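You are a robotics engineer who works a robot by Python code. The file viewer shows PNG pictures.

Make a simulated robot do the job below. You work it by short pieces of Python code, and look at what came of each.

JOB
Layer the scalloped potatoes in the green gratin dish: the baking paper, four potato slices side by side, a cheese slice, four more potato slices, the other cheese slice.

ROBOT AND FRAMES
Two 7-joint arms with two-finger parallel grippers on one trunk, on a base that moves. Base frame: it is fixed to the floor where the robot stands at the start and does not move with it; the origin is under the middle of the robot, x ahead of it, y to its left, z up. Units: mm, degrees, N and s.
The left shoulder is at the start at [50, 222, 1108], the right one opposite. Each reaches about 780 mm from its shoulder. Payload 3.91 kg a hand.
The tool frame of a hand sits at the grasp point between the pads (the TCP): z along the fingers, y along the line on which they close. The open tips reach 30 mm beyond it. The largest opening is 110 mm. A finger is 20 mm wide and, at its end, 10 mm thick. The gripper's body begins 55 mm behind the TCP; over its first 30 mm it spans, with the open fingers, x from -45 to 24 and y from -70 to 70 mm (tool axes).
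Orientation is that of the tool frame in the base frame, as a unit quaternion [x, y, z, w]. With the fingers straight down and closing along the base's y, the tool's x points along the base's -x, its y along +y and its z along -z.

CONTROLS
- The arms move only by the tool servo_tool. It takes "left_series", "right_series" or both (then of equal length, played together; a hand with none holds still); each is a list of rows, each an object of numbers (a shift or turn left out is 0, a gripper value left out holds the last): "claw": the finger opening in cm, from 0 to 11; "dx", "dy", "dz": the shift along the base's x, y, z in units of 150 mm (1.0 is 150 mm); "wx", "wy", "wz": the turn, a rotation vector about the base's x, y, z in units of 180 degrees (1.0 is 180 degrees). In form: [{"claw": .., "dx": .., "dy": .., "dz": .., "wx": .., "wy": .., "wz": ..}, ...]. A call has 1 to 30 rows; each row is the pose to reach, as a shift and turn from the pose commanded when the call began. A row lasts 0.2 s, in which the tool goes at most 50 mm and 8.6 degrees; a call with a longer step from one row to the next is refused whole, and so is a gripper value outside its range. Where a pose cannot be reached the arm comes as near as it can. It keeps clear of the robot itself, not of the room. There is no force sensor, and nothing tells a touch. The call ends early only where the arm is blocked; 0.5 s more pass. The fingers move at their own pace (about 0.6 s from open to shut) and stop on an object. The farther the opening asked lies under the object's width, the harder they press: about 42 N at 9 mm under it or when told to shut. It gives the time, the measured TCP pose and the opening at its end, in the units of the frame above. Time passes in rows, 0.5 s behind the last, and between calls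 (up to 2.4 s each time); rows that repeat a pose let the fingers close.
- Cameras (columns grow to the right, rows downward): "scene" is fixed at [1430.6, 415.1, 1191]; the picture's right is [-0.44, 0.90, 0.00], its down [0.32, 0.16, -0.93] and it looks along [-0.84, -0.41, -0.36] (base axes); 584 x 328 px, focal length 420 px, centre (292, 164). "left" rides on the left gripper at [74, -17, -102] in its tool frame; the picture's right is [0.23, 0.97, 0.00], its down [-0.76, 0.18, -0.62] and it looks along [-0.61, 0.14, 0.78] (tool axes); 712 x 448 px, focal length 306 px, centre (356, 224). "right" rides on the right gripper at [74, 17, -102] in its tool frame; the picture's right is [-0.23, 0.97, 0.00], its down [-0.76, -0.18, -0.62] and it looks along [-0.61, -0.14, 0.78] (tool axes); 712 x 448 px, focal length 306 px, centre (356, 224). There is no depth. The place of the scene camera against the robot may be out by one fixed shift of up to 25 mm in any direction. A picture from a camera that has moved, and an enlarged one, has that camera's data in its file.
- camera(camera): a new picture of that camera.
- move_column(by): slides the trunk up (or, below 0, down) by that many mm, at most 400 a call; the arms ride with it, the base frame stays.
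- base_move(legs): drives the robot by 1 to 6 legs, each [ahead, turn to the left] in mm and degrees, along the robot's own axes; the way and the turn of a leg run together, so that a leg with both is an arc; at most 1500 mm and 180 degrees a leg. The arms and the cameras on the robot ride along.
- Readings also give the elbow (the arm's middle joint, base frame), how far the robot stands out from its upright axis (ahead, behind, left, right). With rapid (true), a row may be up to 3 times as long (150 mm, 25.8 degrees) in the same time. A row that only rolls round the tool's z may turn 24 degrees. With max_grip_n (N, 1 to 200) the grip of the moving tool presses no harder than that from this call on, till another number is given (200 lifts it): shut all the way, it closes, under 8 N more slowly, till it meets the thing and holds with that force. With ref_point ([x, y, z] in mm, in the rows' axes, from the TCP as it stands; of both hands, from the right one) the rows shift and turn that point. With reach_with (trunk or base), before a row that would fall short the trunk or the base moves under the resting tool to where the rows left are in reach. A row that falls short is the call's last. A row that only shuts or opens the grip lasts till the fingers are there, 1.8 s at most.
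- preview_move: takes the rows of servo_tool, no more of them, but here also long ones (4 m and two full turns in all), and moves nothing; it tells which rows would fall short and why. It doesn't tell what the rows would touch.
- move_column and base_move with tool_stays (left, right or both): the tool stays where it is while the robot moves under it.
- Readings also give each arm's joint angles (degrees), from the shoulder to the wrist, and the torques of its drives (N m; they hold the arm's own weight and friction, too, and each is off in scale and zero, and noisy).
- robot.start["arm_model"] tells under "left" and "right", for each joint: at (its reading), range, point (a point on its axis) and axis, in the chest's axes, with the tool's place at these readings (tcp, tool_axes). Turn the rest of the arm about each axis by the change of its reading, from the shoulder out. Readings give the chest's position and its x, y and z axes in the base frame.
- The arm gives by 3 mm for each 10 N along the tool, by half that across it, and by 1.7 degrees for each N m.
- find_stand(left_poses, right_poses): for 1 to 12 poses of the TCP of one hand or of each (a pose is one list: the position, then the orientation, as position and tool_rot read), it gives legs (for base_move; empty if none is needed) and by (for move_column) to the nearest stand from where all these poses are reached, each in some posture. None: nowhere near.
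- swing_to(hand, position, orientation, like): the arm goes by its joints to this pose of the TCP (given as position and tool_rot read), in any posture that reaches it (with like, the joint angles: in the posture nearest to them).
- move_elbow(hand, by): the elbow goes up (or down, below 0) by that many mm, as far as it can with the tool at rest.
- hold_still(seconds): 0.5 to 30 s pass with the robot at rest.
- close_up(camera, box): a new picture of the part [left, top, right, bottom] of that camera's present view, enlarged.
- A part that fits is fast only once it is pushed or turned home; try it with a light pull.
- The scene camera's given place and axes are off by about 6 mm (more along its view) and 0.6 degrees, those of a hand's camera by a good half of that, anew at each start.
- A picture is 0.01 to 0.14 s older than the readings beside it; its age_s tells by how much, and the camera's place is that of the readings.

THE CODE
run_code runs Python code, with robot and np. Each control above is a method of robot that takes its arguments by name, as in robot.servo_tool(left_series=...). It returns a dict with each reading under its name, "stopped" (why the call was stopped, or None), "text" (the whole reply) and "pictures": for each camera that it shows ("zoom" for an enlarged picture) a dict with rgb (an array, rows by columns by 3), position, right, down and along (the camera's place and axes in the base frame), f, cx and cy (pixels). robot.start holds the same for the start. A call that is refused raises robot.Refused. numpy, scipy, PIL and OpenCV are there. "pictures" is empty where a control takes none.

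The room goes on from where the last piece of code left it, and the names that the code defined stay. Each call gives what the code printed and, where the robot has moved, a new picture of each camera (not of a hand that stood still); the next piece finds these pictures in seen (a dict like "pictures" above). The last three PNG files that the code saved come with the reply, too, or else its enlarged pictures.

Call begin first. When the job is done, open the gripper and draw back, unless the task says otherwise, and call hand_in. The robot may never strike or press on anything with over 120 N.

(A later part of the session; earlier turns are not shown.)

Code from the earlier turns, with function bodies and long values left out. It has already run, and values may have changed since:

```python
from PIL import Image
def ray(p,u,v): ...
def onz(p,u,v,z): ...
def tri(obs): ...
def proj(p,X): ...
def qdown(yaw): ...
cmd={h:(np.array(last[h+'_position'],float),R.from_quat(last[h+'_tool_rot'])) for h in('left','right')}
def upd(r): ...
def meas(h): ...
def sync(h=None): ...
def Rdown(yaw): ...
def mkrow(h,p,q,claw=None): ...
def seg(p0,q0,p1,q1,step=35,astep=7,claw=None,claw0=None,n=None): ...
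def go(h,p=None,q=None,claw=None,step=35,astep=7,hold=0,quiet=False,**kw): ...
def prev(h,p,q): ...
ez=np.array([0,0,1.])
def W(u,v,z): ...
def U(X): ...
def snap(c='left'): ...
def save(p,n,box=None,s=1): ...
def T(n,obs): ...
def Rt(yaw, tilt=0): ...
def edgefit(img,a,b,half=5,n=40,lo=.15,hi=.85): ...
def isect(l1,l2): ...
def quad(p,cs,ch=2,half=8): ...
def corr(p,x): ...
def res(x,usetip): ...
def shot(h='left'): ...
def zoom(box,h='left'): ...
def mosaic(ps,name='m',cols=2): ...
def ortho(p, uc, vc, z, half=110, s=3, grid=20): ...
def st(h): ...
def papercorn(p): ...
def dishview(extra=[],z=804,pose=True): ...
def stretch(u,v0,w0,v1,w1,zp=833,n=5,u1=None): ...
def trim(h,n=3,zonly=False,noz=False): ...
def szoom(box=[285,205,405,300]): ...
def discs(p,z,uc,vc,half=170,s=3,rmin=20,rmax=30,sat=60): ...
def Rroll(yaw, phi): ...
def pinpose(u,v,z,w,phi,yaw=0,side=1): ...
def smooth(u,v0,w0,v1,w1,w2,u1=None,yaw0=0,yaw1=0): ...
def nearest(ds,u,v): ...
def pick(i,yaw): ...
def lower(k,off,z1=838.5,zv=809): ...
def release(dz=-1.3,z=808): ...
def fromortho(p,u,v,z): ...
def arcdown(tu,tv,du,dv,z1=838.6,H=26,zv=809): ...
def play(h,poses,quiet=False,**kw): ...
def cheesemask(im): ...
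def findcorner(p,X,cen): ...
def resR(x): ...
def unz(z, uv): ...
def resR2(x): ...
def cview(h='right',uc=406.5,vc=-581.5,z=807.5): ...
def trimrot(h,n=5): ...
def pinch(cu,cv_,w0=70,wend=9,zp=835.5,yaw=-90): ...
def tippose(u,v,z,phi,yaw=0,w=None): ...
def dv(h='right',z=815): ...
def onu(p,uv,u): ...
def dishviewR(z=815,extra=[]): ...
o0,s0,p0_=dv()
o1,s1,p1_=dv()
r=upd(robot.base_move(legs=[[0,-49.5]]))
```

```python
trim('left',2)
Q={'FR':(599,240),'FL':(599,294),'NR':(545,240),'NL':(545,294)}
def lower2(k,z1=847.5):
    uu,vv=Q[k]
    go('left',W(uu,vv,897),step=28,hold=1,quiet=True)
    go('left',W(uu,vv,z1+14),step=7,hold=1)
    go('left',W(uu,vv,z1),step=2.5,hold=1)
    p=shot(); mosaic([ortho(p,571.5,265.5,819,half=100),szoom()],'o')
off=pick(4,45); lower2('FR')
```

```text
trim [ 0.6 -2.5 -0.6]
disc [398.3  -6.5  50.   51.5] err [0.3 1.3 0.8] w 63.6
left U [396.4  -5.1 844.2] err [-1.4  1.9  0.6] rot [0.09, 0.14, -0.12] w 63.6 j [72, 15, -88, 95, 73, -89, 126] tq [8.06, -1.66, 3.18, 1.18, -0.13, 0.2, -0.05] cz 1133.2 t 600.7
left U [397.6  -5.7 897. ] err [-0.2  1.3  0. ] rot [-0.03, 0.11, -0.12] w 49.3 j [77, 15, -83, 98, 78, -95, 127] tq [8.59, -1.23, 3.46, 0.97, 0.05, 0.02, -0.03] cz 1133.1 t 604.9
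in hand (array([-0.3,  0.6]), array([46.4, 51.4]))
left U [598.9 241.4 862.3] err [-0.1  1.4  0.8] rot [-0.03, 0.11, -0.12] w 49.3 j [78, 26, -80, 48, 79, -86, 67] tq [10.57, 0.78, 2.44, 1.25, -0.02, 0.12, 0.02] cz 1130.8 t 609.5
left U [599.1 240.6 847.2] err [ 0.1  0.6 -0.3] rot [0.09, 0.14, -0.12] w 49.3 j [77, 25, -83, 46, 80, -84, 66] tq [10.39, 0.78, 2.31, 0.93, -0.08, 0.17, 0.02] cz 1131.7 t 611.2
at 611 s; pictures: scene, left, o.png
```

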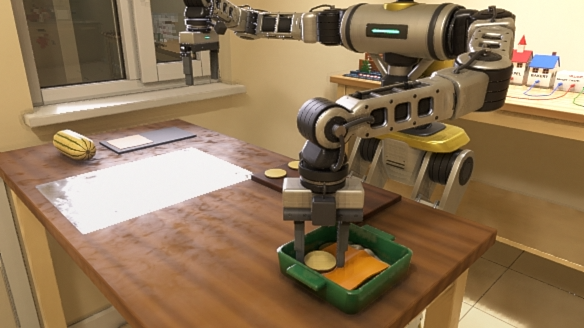

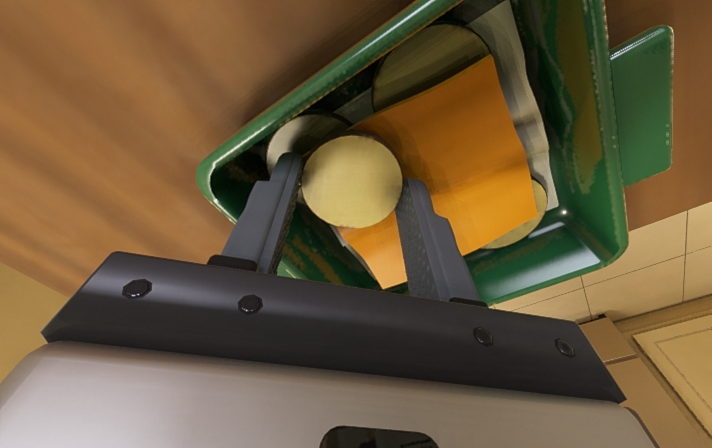

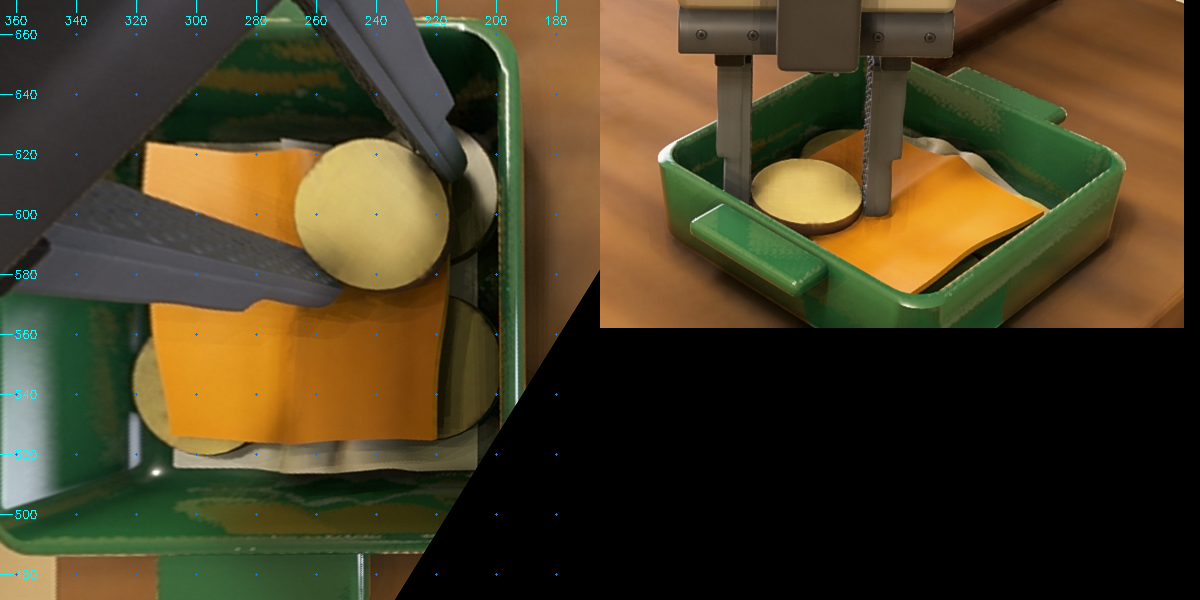

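```python
p=release(dz=-1.5,z=818)
o_prev=ortho(p,571.5,265.5,821,half=100)
trim('left',3,noz=True)
off=pick(5,45); lower2('NL')
Image.fromarray(o_prev).save('prev.png')
```

```text
left U [597.7 242.5 847.4] err [-1.3  2.5  1.4] rot [0.09, 0.14, -0.12] w 49.3 j [77, 25, -83, 46, 80, -84, 66] tq [10.41, 0.0, 2.12, 0.66, -0.12, 0.12, -0.02] cz 1131.7 t 611.7
left U [597.8 242.4 847.3] err [-1.2  2.4  1.3] rot [0.09, 0.14, -0.12] w 55.1 j [77, 25, -83, 46, 80, -84, 66] tq [10.68, 0.45, 2.17, 0.74, 0.01, 0.07, -0.03] cz 1131.7 t 612.5
[]
trim [-0.8  1.8  0. ]
disc [327.1  -6.5  49.6  51.1] err [ 0.7 -1.4  0.4] w 63.0
left U [326.7  -6.4 843.4] err [-0.1 -0.3 -0.2] rot [0.11, 0.03, -0.12] w 63.0 j [70, 16, -89, 110, 70, -92, 138] tq [7.12, -1.1, 3.09, 1.33, -0.09, 0.16, -0.03] cz 1130.2 t 623.1
left U [327.2  -4.9 896.9] err [ 0.4  1.3 -0.1] rot [0.11, 0.03, -0.23] w 49.1 j [74, 16, -84, 113, 77, -97, 140] tq [7.66, -1.37, 3.23, 1.0, -0.01, 0.01, 0.01] cz 1132.0 t 627.4
in hand None
left U [546.3 295.8 862.2] err [1.3 1.8 0.7] rot [0.09, 0.14, -0.12] w 49.1 j [75, 42, -79, 69, 79, -86, 71] tq [9.44, 1.11, 3.1, 0.96, -0.09, 0.17, 0.0] cz 1133.0 t 632.2
left U [544.9 294.4 847. ] err [-0.1  0.4 -0.5] rot [0.09, 0.14, -0.12] w 49.1 j [73, 42, -79, 68, 78, -85, 71] tq [8.95, 0.71, 2.97, 0.74, -0.09, 0.18, -0.01] cz 1133.0 t 633.7
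at 634 s; pictures: scene, left, z.png, o.png, prev.png
```

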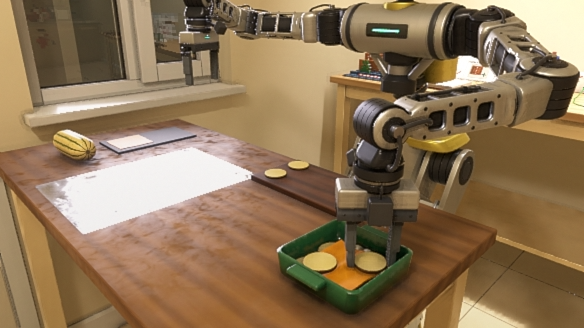

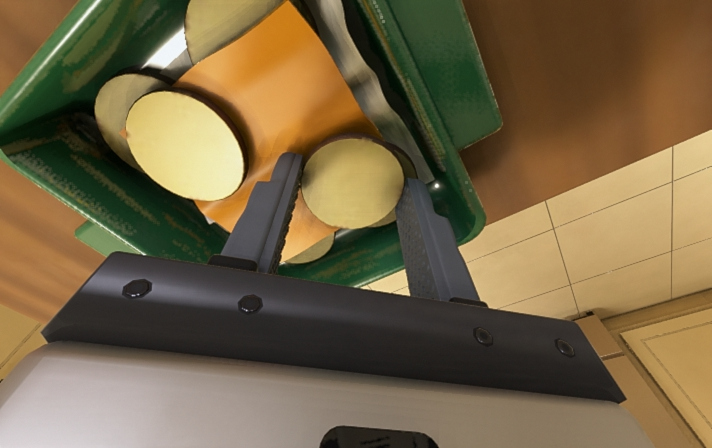

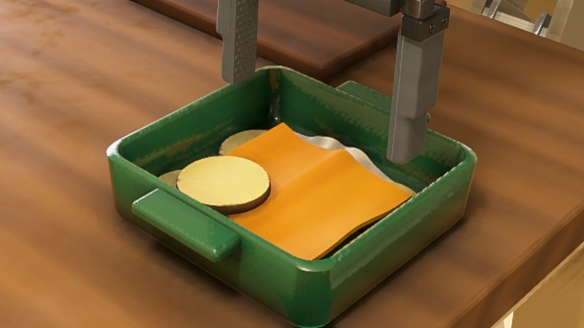

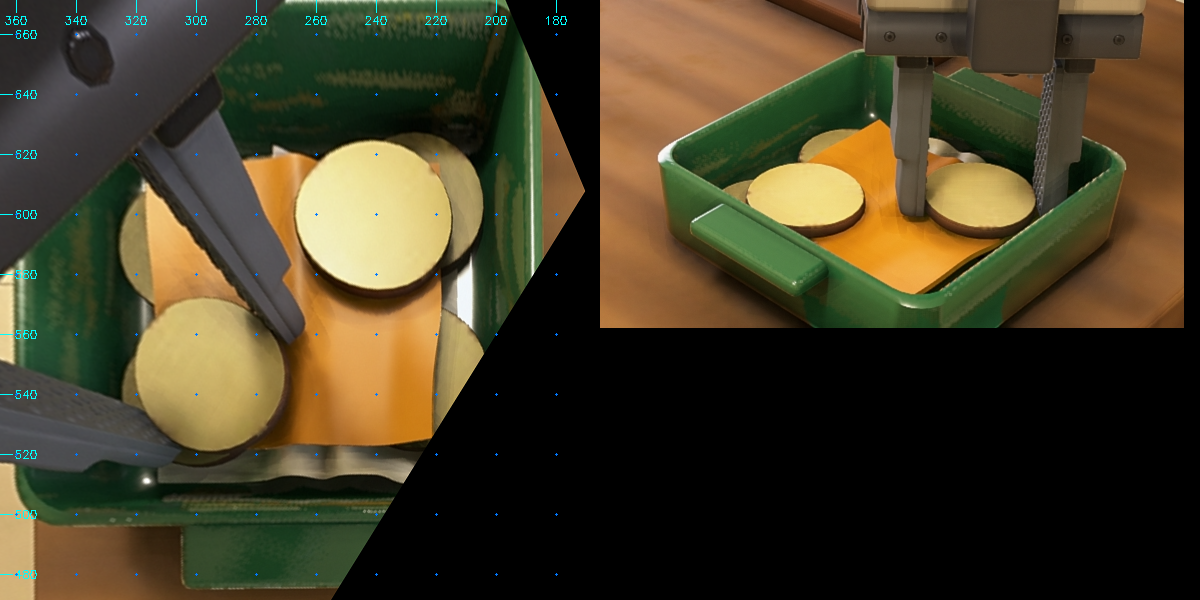

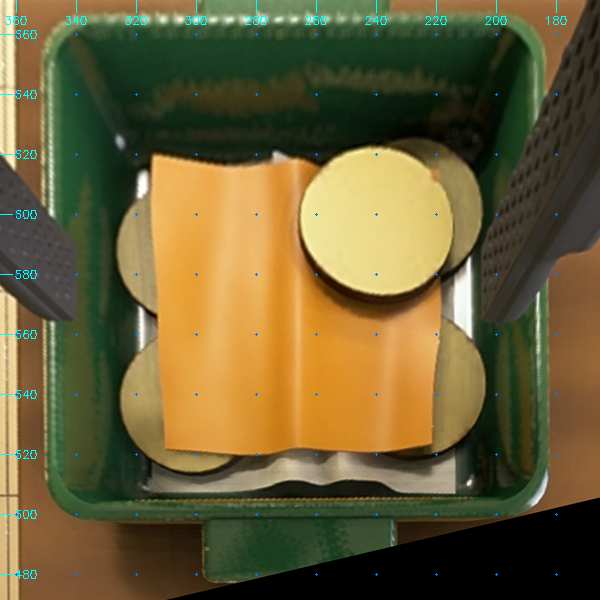

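```python
go('left',W(545,293,847.5),quiet=True)
p=release(dz=-1.2,z=818)
o_prev=ortho(p,571.5,265.5,821,half=100); Image.fromarray(o_prev).save('prev.png')
off=pick(6,-45)
```

```text
left U [546.  291.6 847.4] err [ 1.  -1.4  1.1] rot [0.0, 0.0, -0.23] w 49.1 j [73, 41, -79, 68, 78, -85, 71] tq [9.26, 0.7, 2.76, 0.74, -0.05, 0.11, -0.04] cz 1133.0 t 634.8
left U [545.2 292.1 846.2] err [ 0.2 -0.9 -0.1] rot [-0.11, -0.03, -0.23] w 56.9 j [73, 41, -79, 68, 78, -85, 71] tq [9.26, 1.84, 2.8, 0.93, -0.02, 0.03, -0.01] cz 1133.0 t 635.8
[[546.2 291.9  49.1  51.4]]
disc [399.9 -82.3  50.   51.4] err [-1.   0.6  0. ] w 62.9
left U [401.9 -81.1 845.4] err [1.7 1.3 1.8] rot [0.1, -0.06, 0.12] w 62.9 j [74, 0, -90, 80, 74, -88, 36] tq [8.33, -1.27, 3.07, 1.22, -0.05, 0.04, -0.04] cz 1133.1 t 647.1
left U [398.5 -83.  897.1] err [-1.7 -0.6  0.1] rot [0.1, -0.06, 0.28] w 49.7 j [80, 0, -86, 83, 79, -93, 38] tq [8.28, -1.73, 3.3, 0.74, -0.03, 0.08, -0.05] cz 1132.7 t 651.3
in hand None
at 651 s; pictures: scene, left, o.png, z.png, prev.png
```

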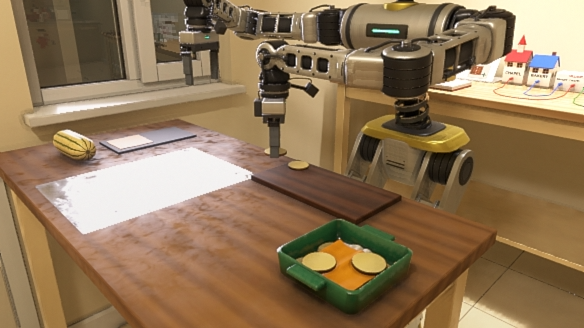

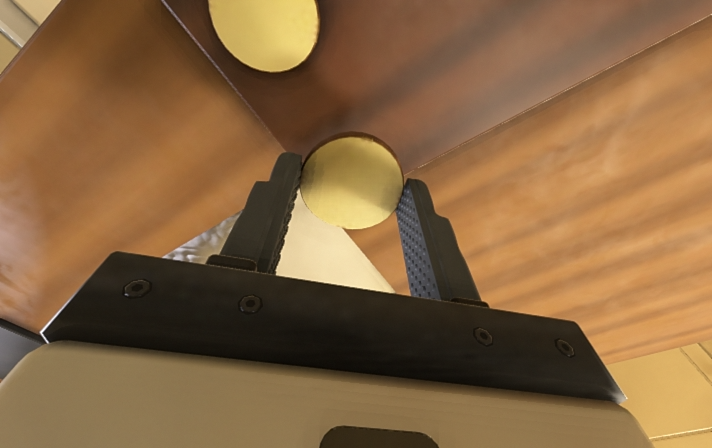

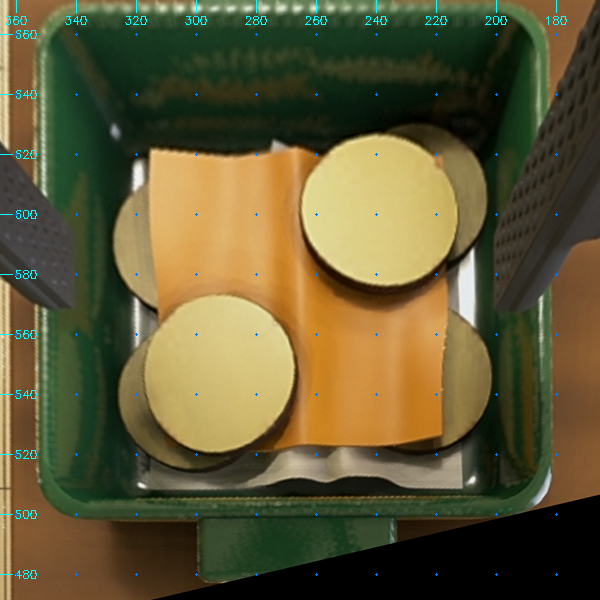

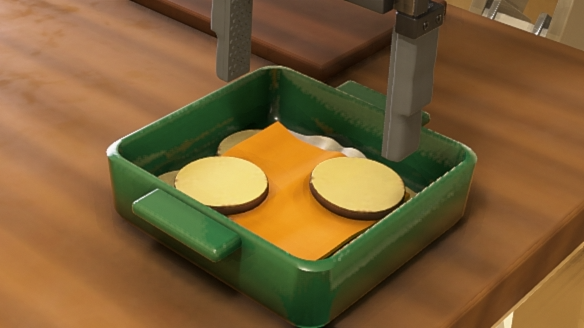

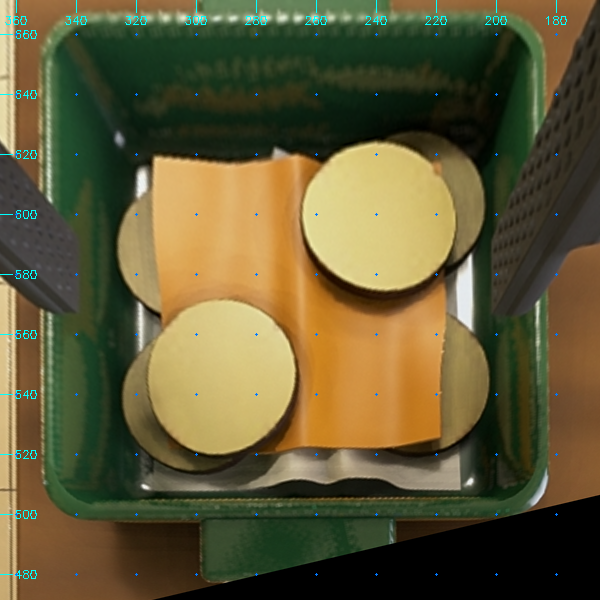

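```python
Q['FL']=(600.5,294); Q['NR']=(545,238)
lower2('FL')
```

```text
left U [600.9 294.2 862.3] err [0.4 0.2 0.8] rot [0.1, -0.06, 0.12] w 49.7 j [80, 29, -83, 43, 82, -84, -30] tq [10.4, 0.88, 2.0, 0.87, -0.06, 0.11, 0.01] cz 1130.9 t 656.7
left U [599.6 295.1 847.8] err [-0.9  1.1  0.3] rot [0.1, -0.06, 0.12] w 49.7 j [78, 28, -83, 42, 82, -83, -31] tq [10.4, 0.16, 1.99, 0.38, -0.05, 0.13, -0.04] cz 1130.9 t 658.3
at 658 s; pictures: scene, left, o.png
```

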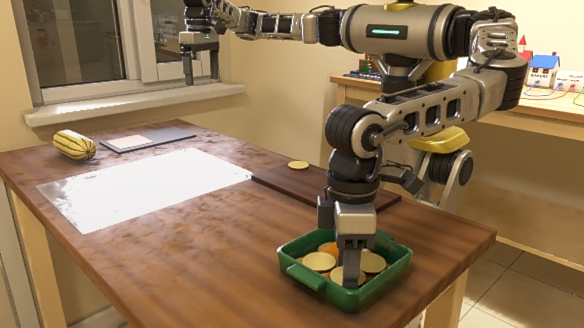

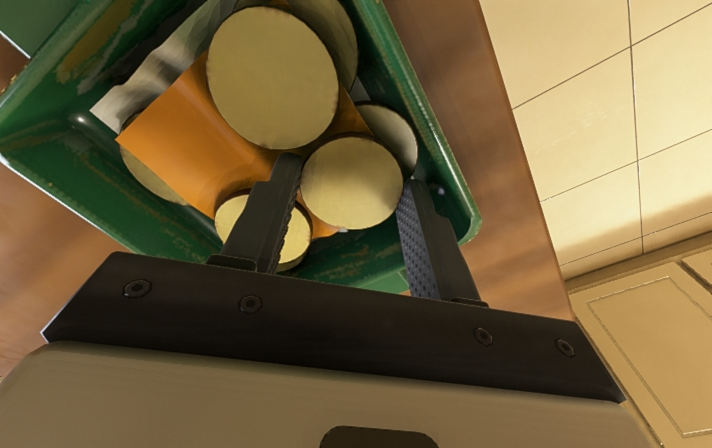

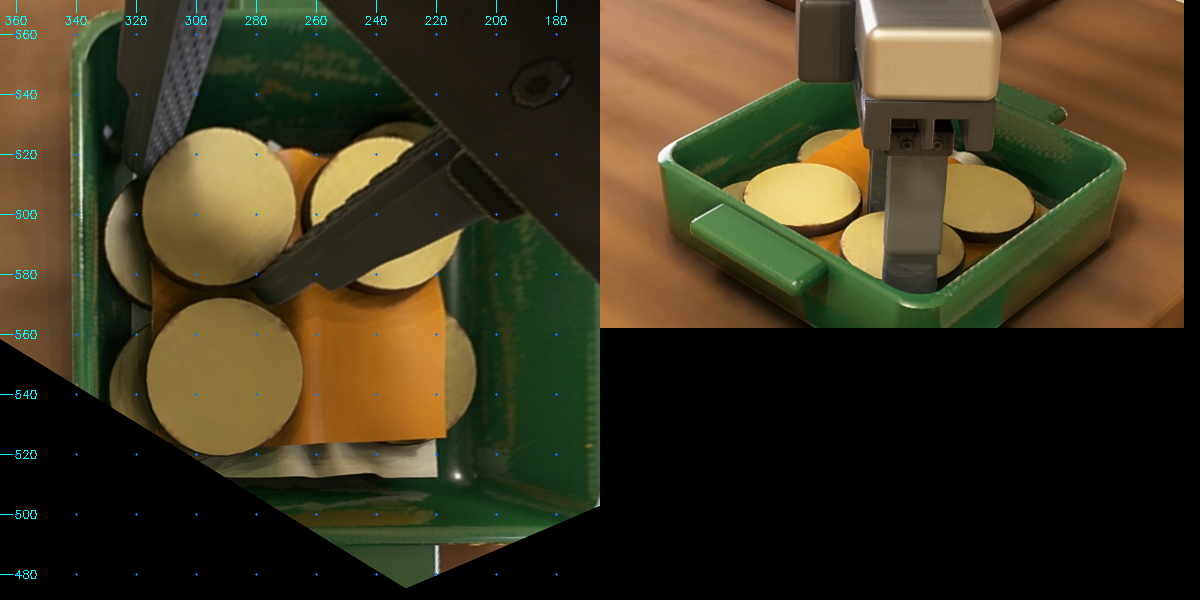

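```python
go('left',W(599.5,293.5,847.5),quiet=True)
p=release(dz=-1.3,z=818)
Image.fromarray(ortho(p,571.5,265.5,821,half=100)).save('prev.png')
off=pick(7,-45); lower2('NR')
```

```text
left U [600.3 292.6 846.3] err [ 0.8 -0.9  0.1] rot [0.1, -0.06, 0.12] w 49.7 j [78, 28, -83, 42, 82, -83, -31] tq [10.31, 0.24, 2.02, 0.58, -0.05, 0.09, -0.03] cz 1130.9 t 659.3
left U [600.3 292.6 846.2] err [ 0.8 -0.9  0. ] rot [0.1, -0.06, 0.12] w 55.2 j [78, 28, -83, 42, 82, -83, -31] tq [10.54, 0.61, 1.94, 0.65, -0.02, 0.02, -0.01] cz 1130.9 t 660.1
[[545.2 292.   49.1  51.3]]
disc [320.4 -84.4  50.1  51.5] err [ 0.4 -0.1  0.9] w 63.8
left U [320.8 -83.  844.8] err [-0.   1.   1.2] rot [0.16, 0.04, 0.18] w 63.8 j [74, 1, -93, 97, 74, -89, 52] tq [7.13, -1.78, 2.97, 1.26, -0.11, 0.15, 0.01] cz 1132.5 t 670.9
left U [321.6 -83.4 898.7] err [0.8 0.7 1.7] rot [0.16, 0.04, 0.18] w 49.4 j [78, 1, -88, 100, 79, -94, 53] tq [7.68, -0.84, 3.43, 1.13, 0.05, 0.03, -0.04] cz 1132.5 t 675.2
in hand None
left U [546.8 239.2 862.9] err [1.8 1.2 1.4] rot [0.16, 0.04, 0.18] w 49.4 j [78, 37, -85, 70, 82, -85, -11] tq [9.65, 0.45, 3.07, 0.77, -0.08, 0.15, -0.02] cz 1133.6 t 680.2
left U [545.3 238.2 847. ] err [ 0.3  0.2 -0.5] rot [0.16, 0.04, 0.18] w 49.4 j [76, 36, -85, 70, 81, -83, -11] tq [9.51, 0.42, 3.0, 0.67, -0.12, 0.1, 0.01] cz 1133.6 t 681.7
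at 682 s; pictures: scene, left, z.png, prev.png, o.png
```

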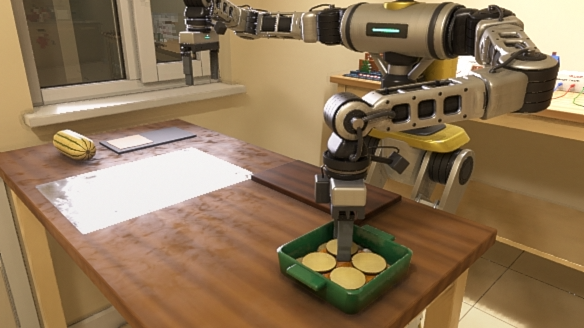

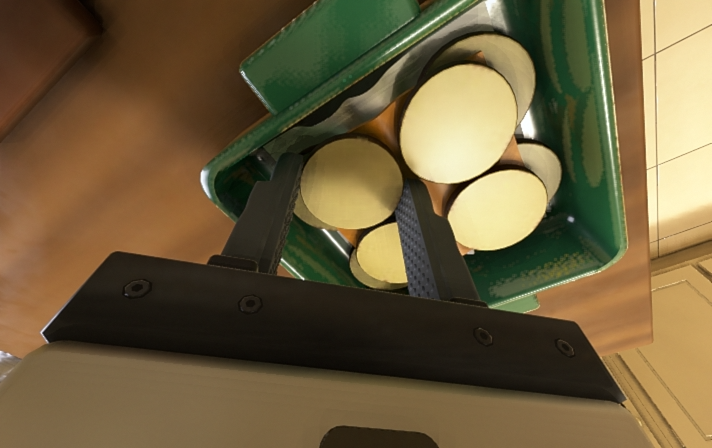

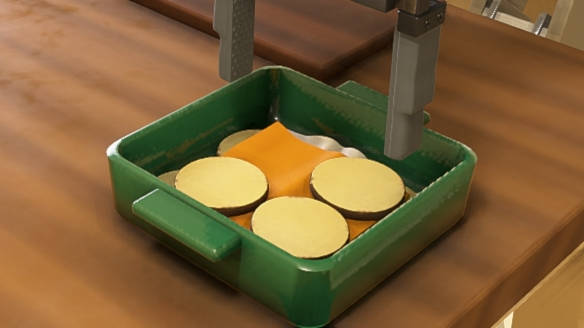

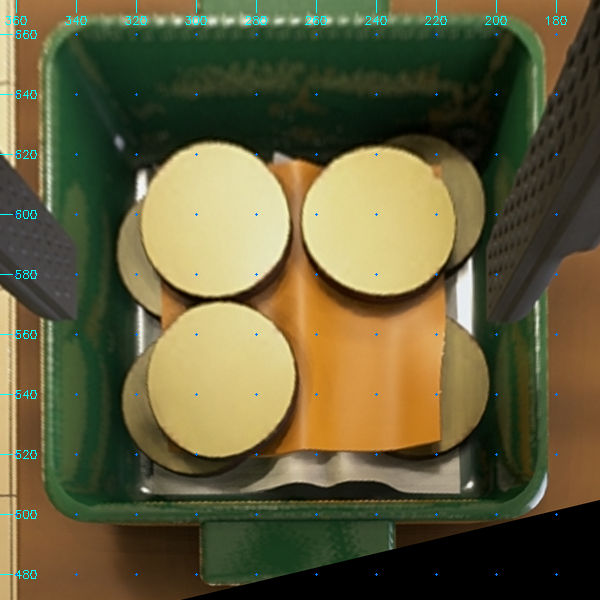

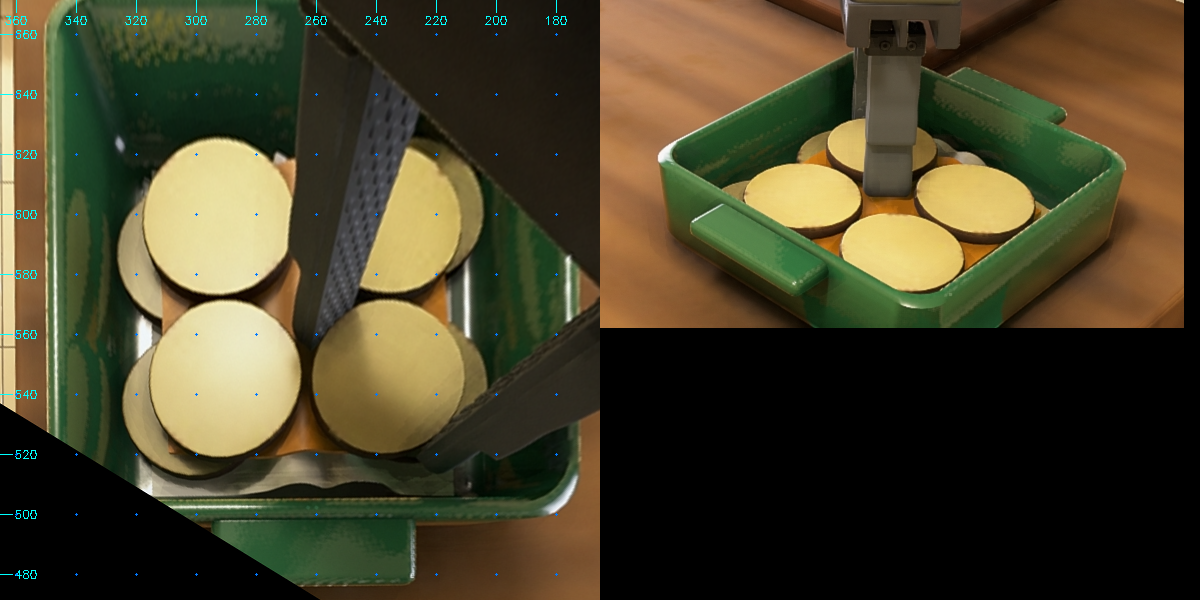

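```python
go('left',W(545.5,239.3,847.5),quiet=True)
p=release(dz=-1.3,z=821)
```

```text
left U [546.4 241.1 846.6] err [0.9 1.8 0.4] rot [0.16, 0.04, 0.18] w 49.4 j [76, 36, -85, 70, 81, -83, -11] tq [9.37, 0.26, 3.16, 0.59, -0.1, 0.12, -0.05] cz 1133.6 t 683.1
left U [546.4 241.1 846.5] err [0.9 1.8 0.3] rot [0.16, 0.04, 0.18] w 54.9 j [76, 36, -85, 70, 81, -83, -11] tq [9.65, 0.65, 3.17, 0.83, -0.01, 0.03, -0.03] cz 1133.6 t 684.1
[]
at 689 s; pictures: scene, left, o.png, z.png
```

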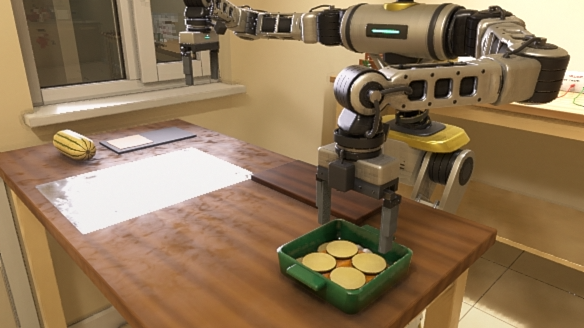

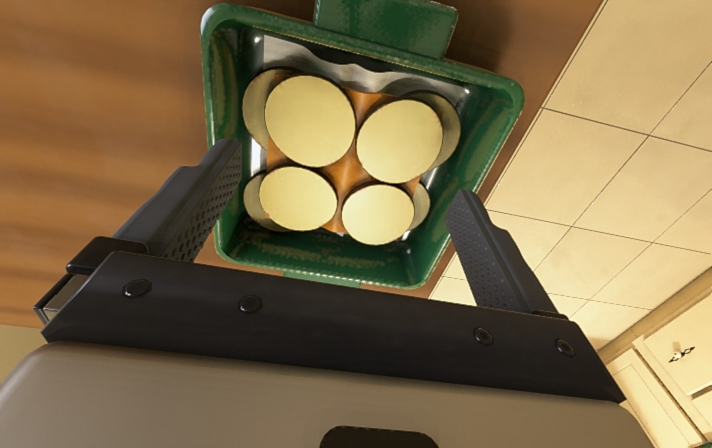

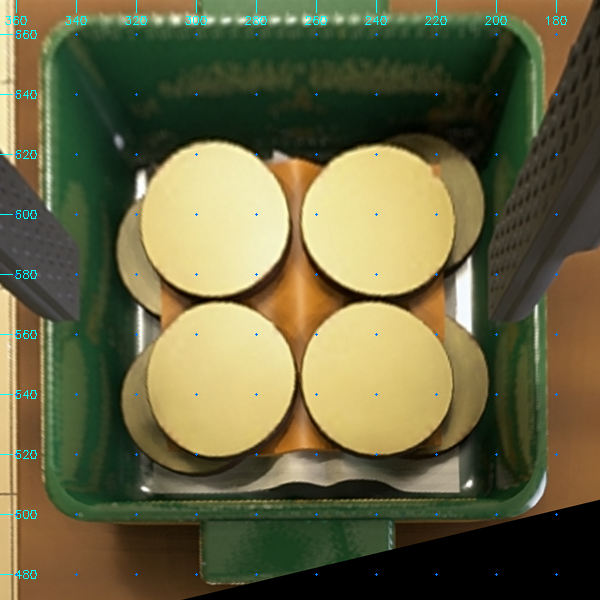

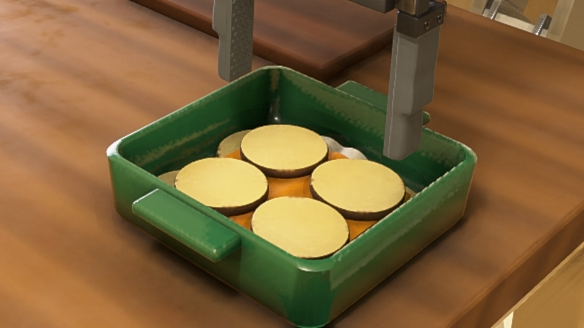

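```python
go('left',W(380,280,1020),Rt(0),claw=100,quiet=True)
r=upd(robot.base_move(legs=[[0,25]])); print(r['robot x, y, heading'],r['stopped'],U(r['chest position'])); sync()
print(U(cmd['right'][0]))
prev('right',W(528.5,-580.5,836),Rt(-90))
go('right',W(500,-500,960),Rt(-90),claw=100,step=25,hold=1)
go('right',W(528,-560,910),Rt(-90),step=20,hold=2)
p=shot('right'); mosaic([ortho(p,528.5,-580.5,807.5,half=80,s=3.5)],'o',1)
```

```text
[277.1, 189.4, 4.3] None [   1.2   -0.2 1132.3]
[ 510.2 -208.6 1020.3]
every row is in reach
right U [ 500.4 -501.   959.9] err [ 0.4 -1.  -0.1] rot [0.35, 0.1, 0.16] w 99.8 j [72, 104, -74, 77, -86, 90, -92] tq [1.99, 3.65, 5.04, -0.6, 0.01, -0.02, -0.02] cz 1128.7 t 695.9
right U [ 528.9 -560.5  909.2] err [ 0.9 -0.5 -0.8] rot [0.35, 0.1, 0.16] w 99.8 j [68, 93, -78, 51, -83, 84, -108] tq [2.96, 4.89, 3.88, -1.16, 0.01, -0.11, -0.04] cz 1128.7 t 697.3
at 697 s; pictures: scene, right, left, o.png
```

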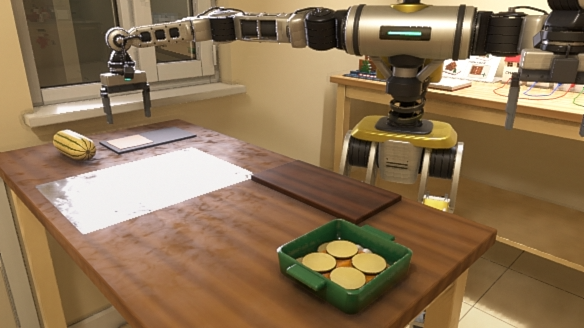

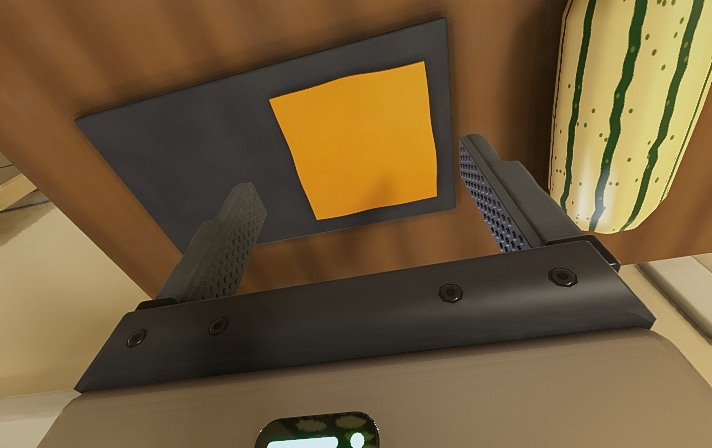

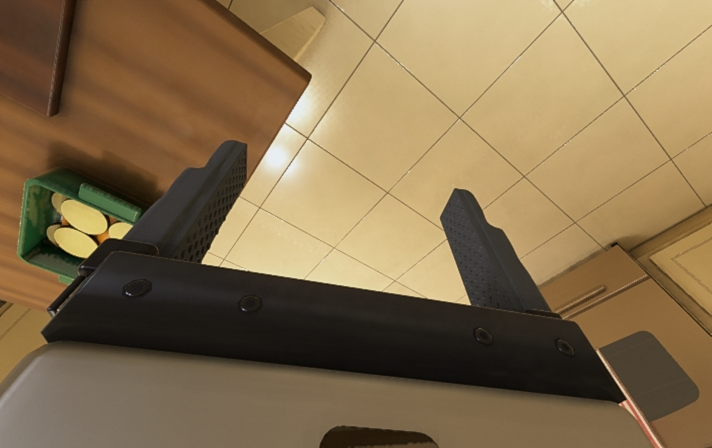

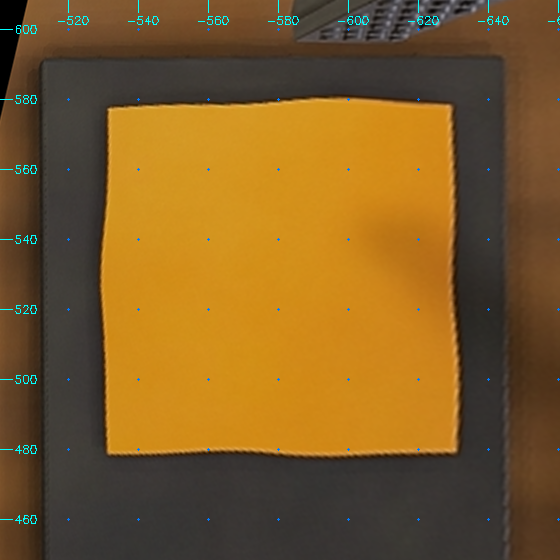

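```python
trimrot('right',2); trim('right',2)
def cview(h='right',uc=529,vc=-580.5,z=807.5):
    p=shot(h); o=ortho(p,uc,vc,z,half=80,s=3.5); s0=robot.close_up(camera='scene',box=[85,105,175,160])['pictures']['zoom']['rgb']; return p,o,s0
cu,cv_=529,-580.5
p,s0=pinch(cu,cv_,zp=835)
mosaic([s0],'z',1)
```

```text
trimrot [0.3 0.1 0.2]
trim [ 0.6 -0.8 -0.4]
right U [ 528.5 -580.   874. ] err [-0.5  0.5 -1. ] rot [-0.09, -0.07, -0.25] w 70.0 j [64, 89, -82, 42, -77, 78, -114] tq [3.33, 5.76, 3.21, -1.93, 0.01, -0.03, -0.05] cz 1128.7 t 698.5
right U [ 528.8 -579.8  840. ] err [-0.2  0.7  5. ] rot [-0.25, -0.04, -0.41] w 69.9 j [59, 86, -85, 38, -71, 72, -116] tq [2.17, 4.62, 1.72, -2.32, -0.05, 0.3, -0.07] cz 1129.2 t 700.9
right U [ 528.  -578.7  840.2] err [-1.   1.8  5.2] rot [-0.25, -0.04, -0.41] w 55.3 j [59, 86, -85, 39, -71, 72, -116] tq [2.46, 4.89, 1.93, -1.04, 0.15, -0.07, -0.05] cz 1129.0 t 702.4
at 702 s; pictures: scene, right, z.png
```

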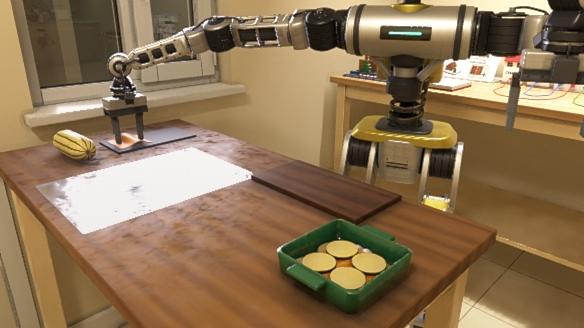

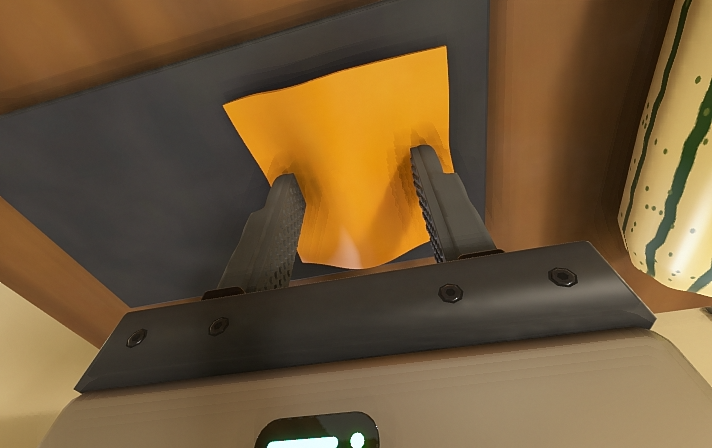

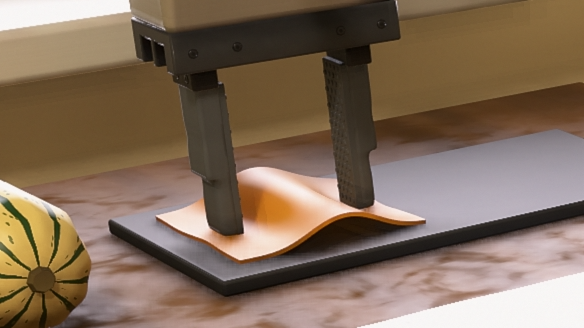

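```python
p0,q0=cmd['right']
play('right',[(p0,q0,w) for w in (49,44,39,34,30,26,22)])
p1,o,s1=cview()
play('right',[(p0,q0,w) for w in (18,14,10.5)]+[(p0+ez*2,q0,7),(p0+ez*2,q0,7)])
p2,o,s2=cview()
go('right',W(cu,cv_,872),step=4,hold=4)
p3,o,s3=cview()
mosaic([s1,s2,s3],'z',3)
```

```text
right U [ 527.8 -578.5  840.2] err [-1.2  2.   5.2] rot [-0.51, -0.08, -0.5] w 22.2 j [59, 86, -85, 40, -71, 72, -115] tq [2.33, 4.78, 2.14, -1.79, 0.17, -0.22, -0.06] cz 1129.0 t 705.4
right U [ 528.2 -578.5  840.3] err [-0.8  2.   3.3] rot [-0.39, 0.15, -0.34] w 7.8 j [59, 86, -84, 40, -71, 72, -116] tq [3.33, 5.05, 2.55, -2.25, 0.13, -0.04, -0.05] cz 1129.0 t 707.9
right U [ 529.5 -578.7  873.1] err [0.5 1.8 1.1] rot [-0.32, 0.06, -0.09] w 7.8 j [63, 89, -81, 42, -77, 77, -114] tq [3.09, 5.92, 3.29, -2.43, 0.08, -0.03, -0.08] cz 1128.3 t 710.6
at 711 s; pictures: scene, right, z.png
```

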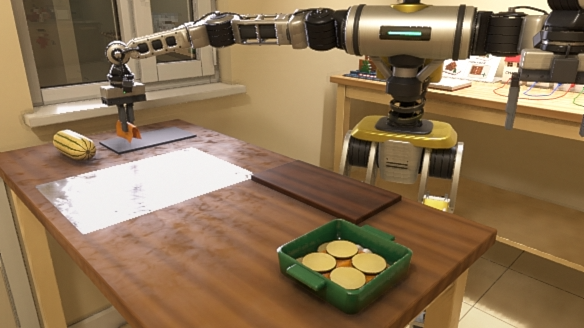

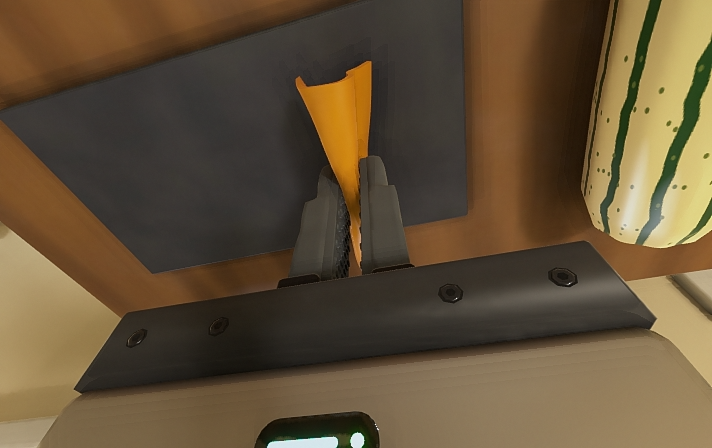

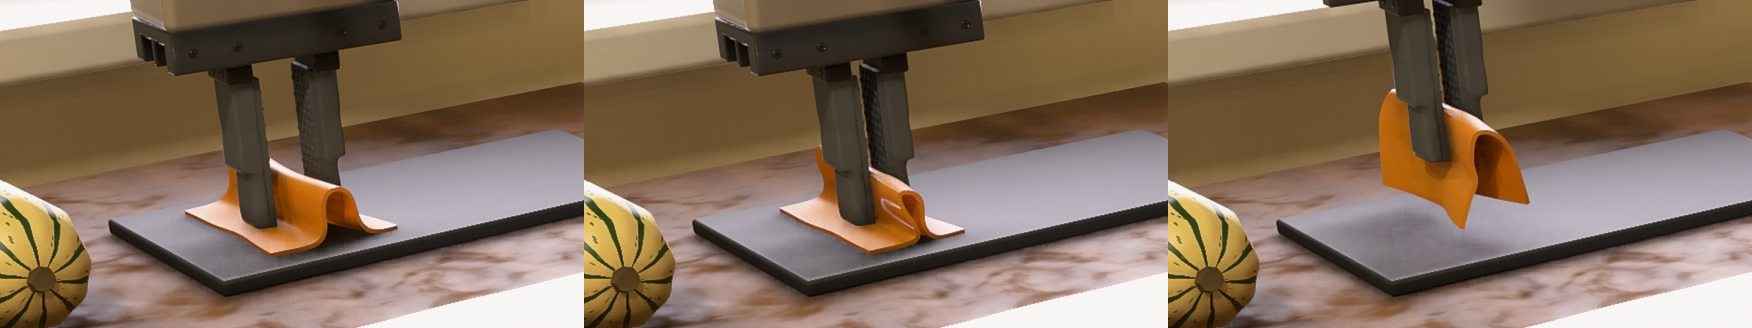

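```python
go('right',W(cu-10,cv_+5,935),step=9,quiet=True)
go('right',W(565,-60,935),Rt(-26),step=22,astep=4,hold=1)
r=upd(robot.base_move(legs=[[0,26]])); print(r['robot x, y, heading'],r['stopped']); sync()
go('right',W(571.5,266,925),Rt(0),step=15,hold=1)
go('right',W(571.5,266,895),Rt(0),step=6,hold=2)
o1,s1,p1_=dv(z=822); sz=robot.close_up(camera='scene',box=[285,200,405,295])['pictures']['zoom']
mosaic([o1,sz],'o')
```

```text
right U [564.  -59.9 935.9] err [-1.   0.1  0.9] rot [-0.18, -0.42, -0.1] w 7.4 j [77, 50, -72, 90, -99, 98, -93] tq [9.01, 1.16, 5.14, 0.99, 0.08, -0.11, -0.06] cz 1128.3 t 717.9
[279.5, 192.2, 30.2] None
right U [571.2 267.7 924.3] err [-0.3  1.7 -0.7] rot [-0.11, 0.02, -0.11] w 7.3 j [80, 33, -74, 61, -102, 96, -104] tq [11.55, 0.23, 4.27, 1.37, 0.0, -0.1, -0.08] cz 1128.3 t 721.4
right U [571.3 265.4 894.9] err [-0.2 -0.6 -0.1] rot [0.21, -0.15, -0.11] w 7.3 j [77, 33, -74, 61, -103, 92, -105] tq [11.06, 0.44, 4.41, 1.48, 0.04, -0.12, -0.07] cz 1128.3 t 723.0
at 723 s; pictures: scene, right, left, o.png
```

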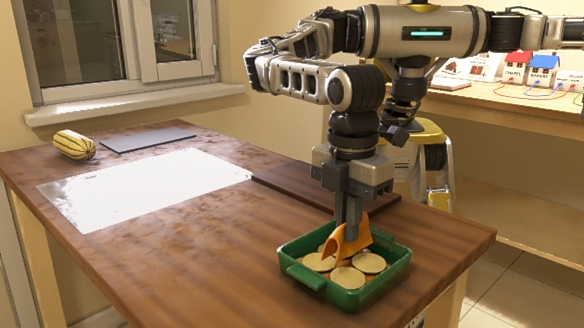

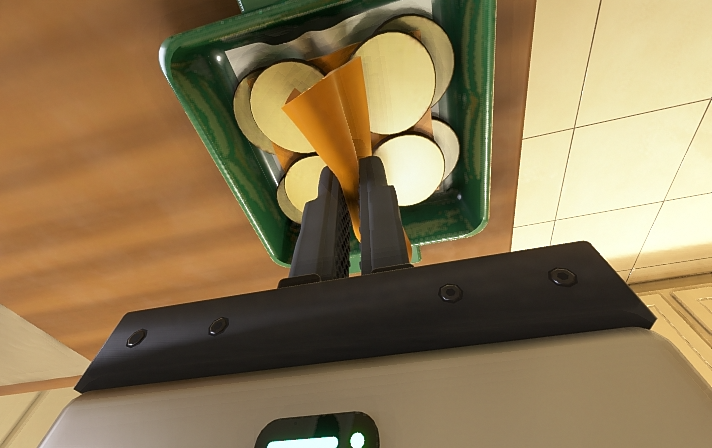

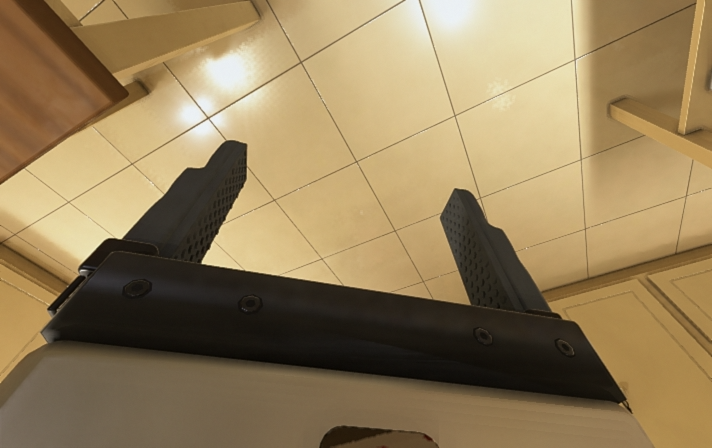

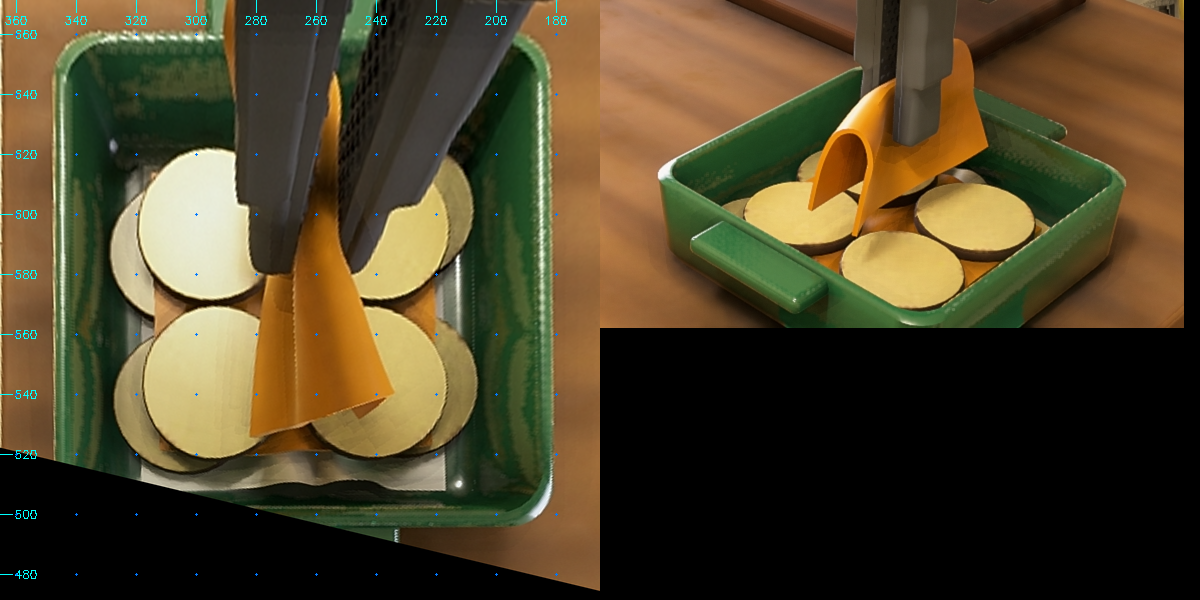

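```python
T('L near',[(p1_,360,57),(sz,388,146)])
for uu in (617,621): print(onu(sz,(255,236),uu),onu(sz,(210,209),uu),onu(sz,(250,129),uu))
for zz in (840,845): print(U(onz(p1_,291,112,zz)))
go('right',W(571.5,266,884),step=3,hold=1)
o1,s1,p1_=dv(z=822); a=zoom([240,20,420,200],'right')
mosaic([s1,a],'z')
```

```text
L near [523.7 280.8 840.5] [1.6, 1.6]
[617.  279.4 837.4] [617.  254.4 838.4] [617.  274.5 886.1]
[621.  282.7 841. ] [621.  257.9 842. ] [621.  277.8 889.1]
[538.8 243.3 840. ]
[537.4 244.6 845. ]
right U [570.3 266.3 883.6] err [-1.2  0.3 -0.4] rot [-0.02, -0.11, -0.11] w 7.3 j [76, 33, -75, 60, -104, 91, -105] tq [11.11, -0.1, 4.28, 1.21, 0.04, -0.09, -0.07] cz 1128.3 t 724.2
at 724 s; pictures: scene, right, z.png
```

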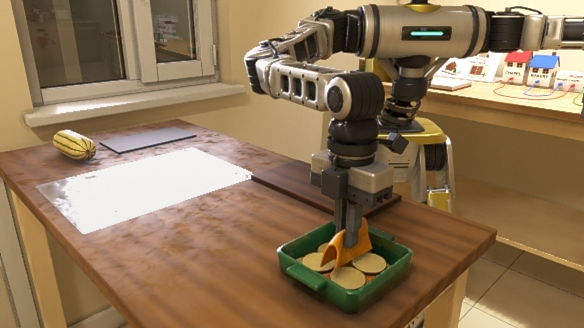

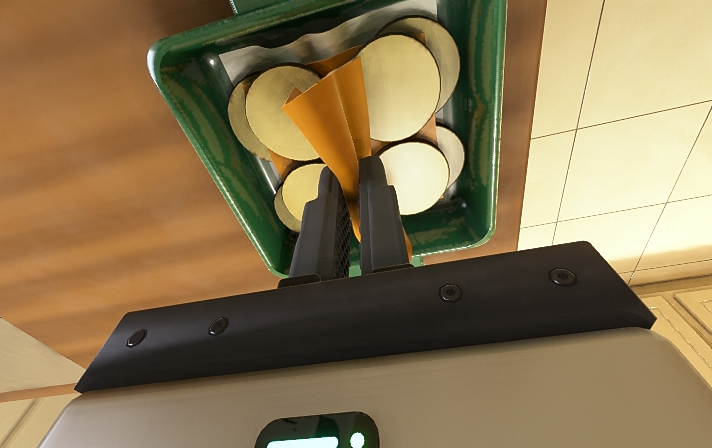

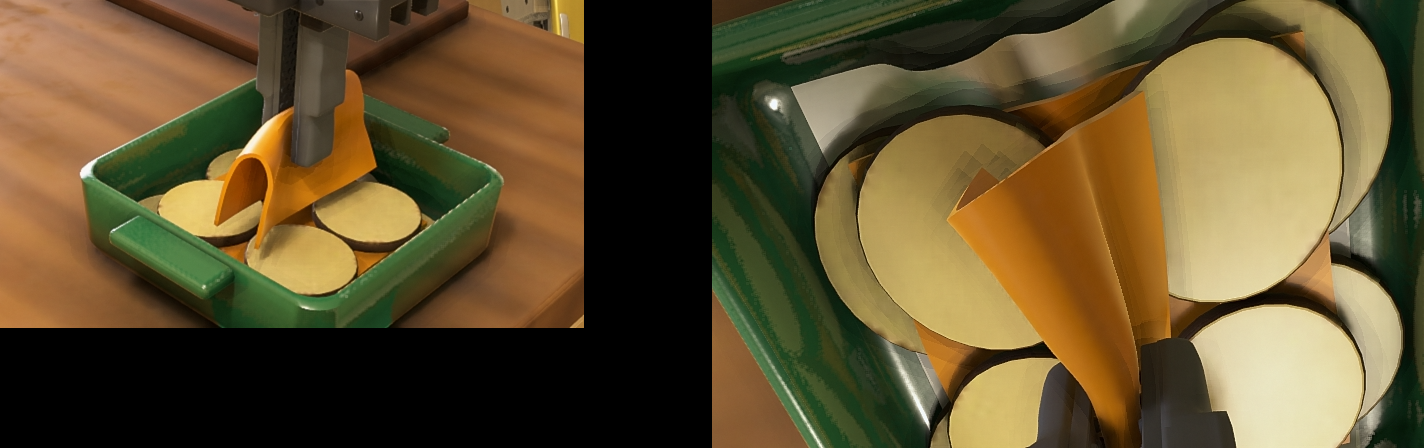

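```python
uc=571
P=tippose(uc,277,856,15); prev('right',P[0],P[1]); go('right',P[0],P[1],step=4,astep=3,hold=1)
play('right',[tippose(uc,v,z,15) for v,z in [(277,852),(277,849.5),(275.5,848),(273.5,846.7),(271.5,845.3),(271.5,845.3)]])
o0,s0,p0_=dv(z=822)
play('right',[tippose(uc,v,z,15) for v,z in [(269.5,844),(268,842.5),(267.5,841),(267.5,841)]])
o1,s1,p1_=dv(z=822)
mosaic([s0,s1],'z'); mosaic([o0,o1],'o')
```

```text
every row is in reach
right U [570.7 285.6 884.6] err [-0.3  0.8 -0.4] rot [0.18, -0.06, 0.07] w 7.3 j [82, 13, -81, 27, -107, 100, -116] tq [12.04, -0.16, 2.23, 0.97, -0.02, 0.13, -0.04] cz 1128.3 t 725.9
right U [570.1 280.4 875.4] err [-0.9  1.1  1.1] rot [0.18, -0.06, 0.07] w 7.3 j [80, 15, -81, 31, -106, 99, -115] tq [11.81, -0.26, 2.71, 0.88, 0.04, 0.31, -0.07] cz 1128.3 t 727.2
right U [570.4 276.8 868.7] err [-0.6  1.5 -1.3] rot [0.18, -0.06, 0.07] w 7.3 j [80, 16, -81, 34, -106, 99, -114] tq [12.15, 0.05, 2.71, 0.8, 0.0, 0.17, -0.05] cz 1128.3 t 728.4
at 729 s; pictures: scene, right, z.png, o.png
```

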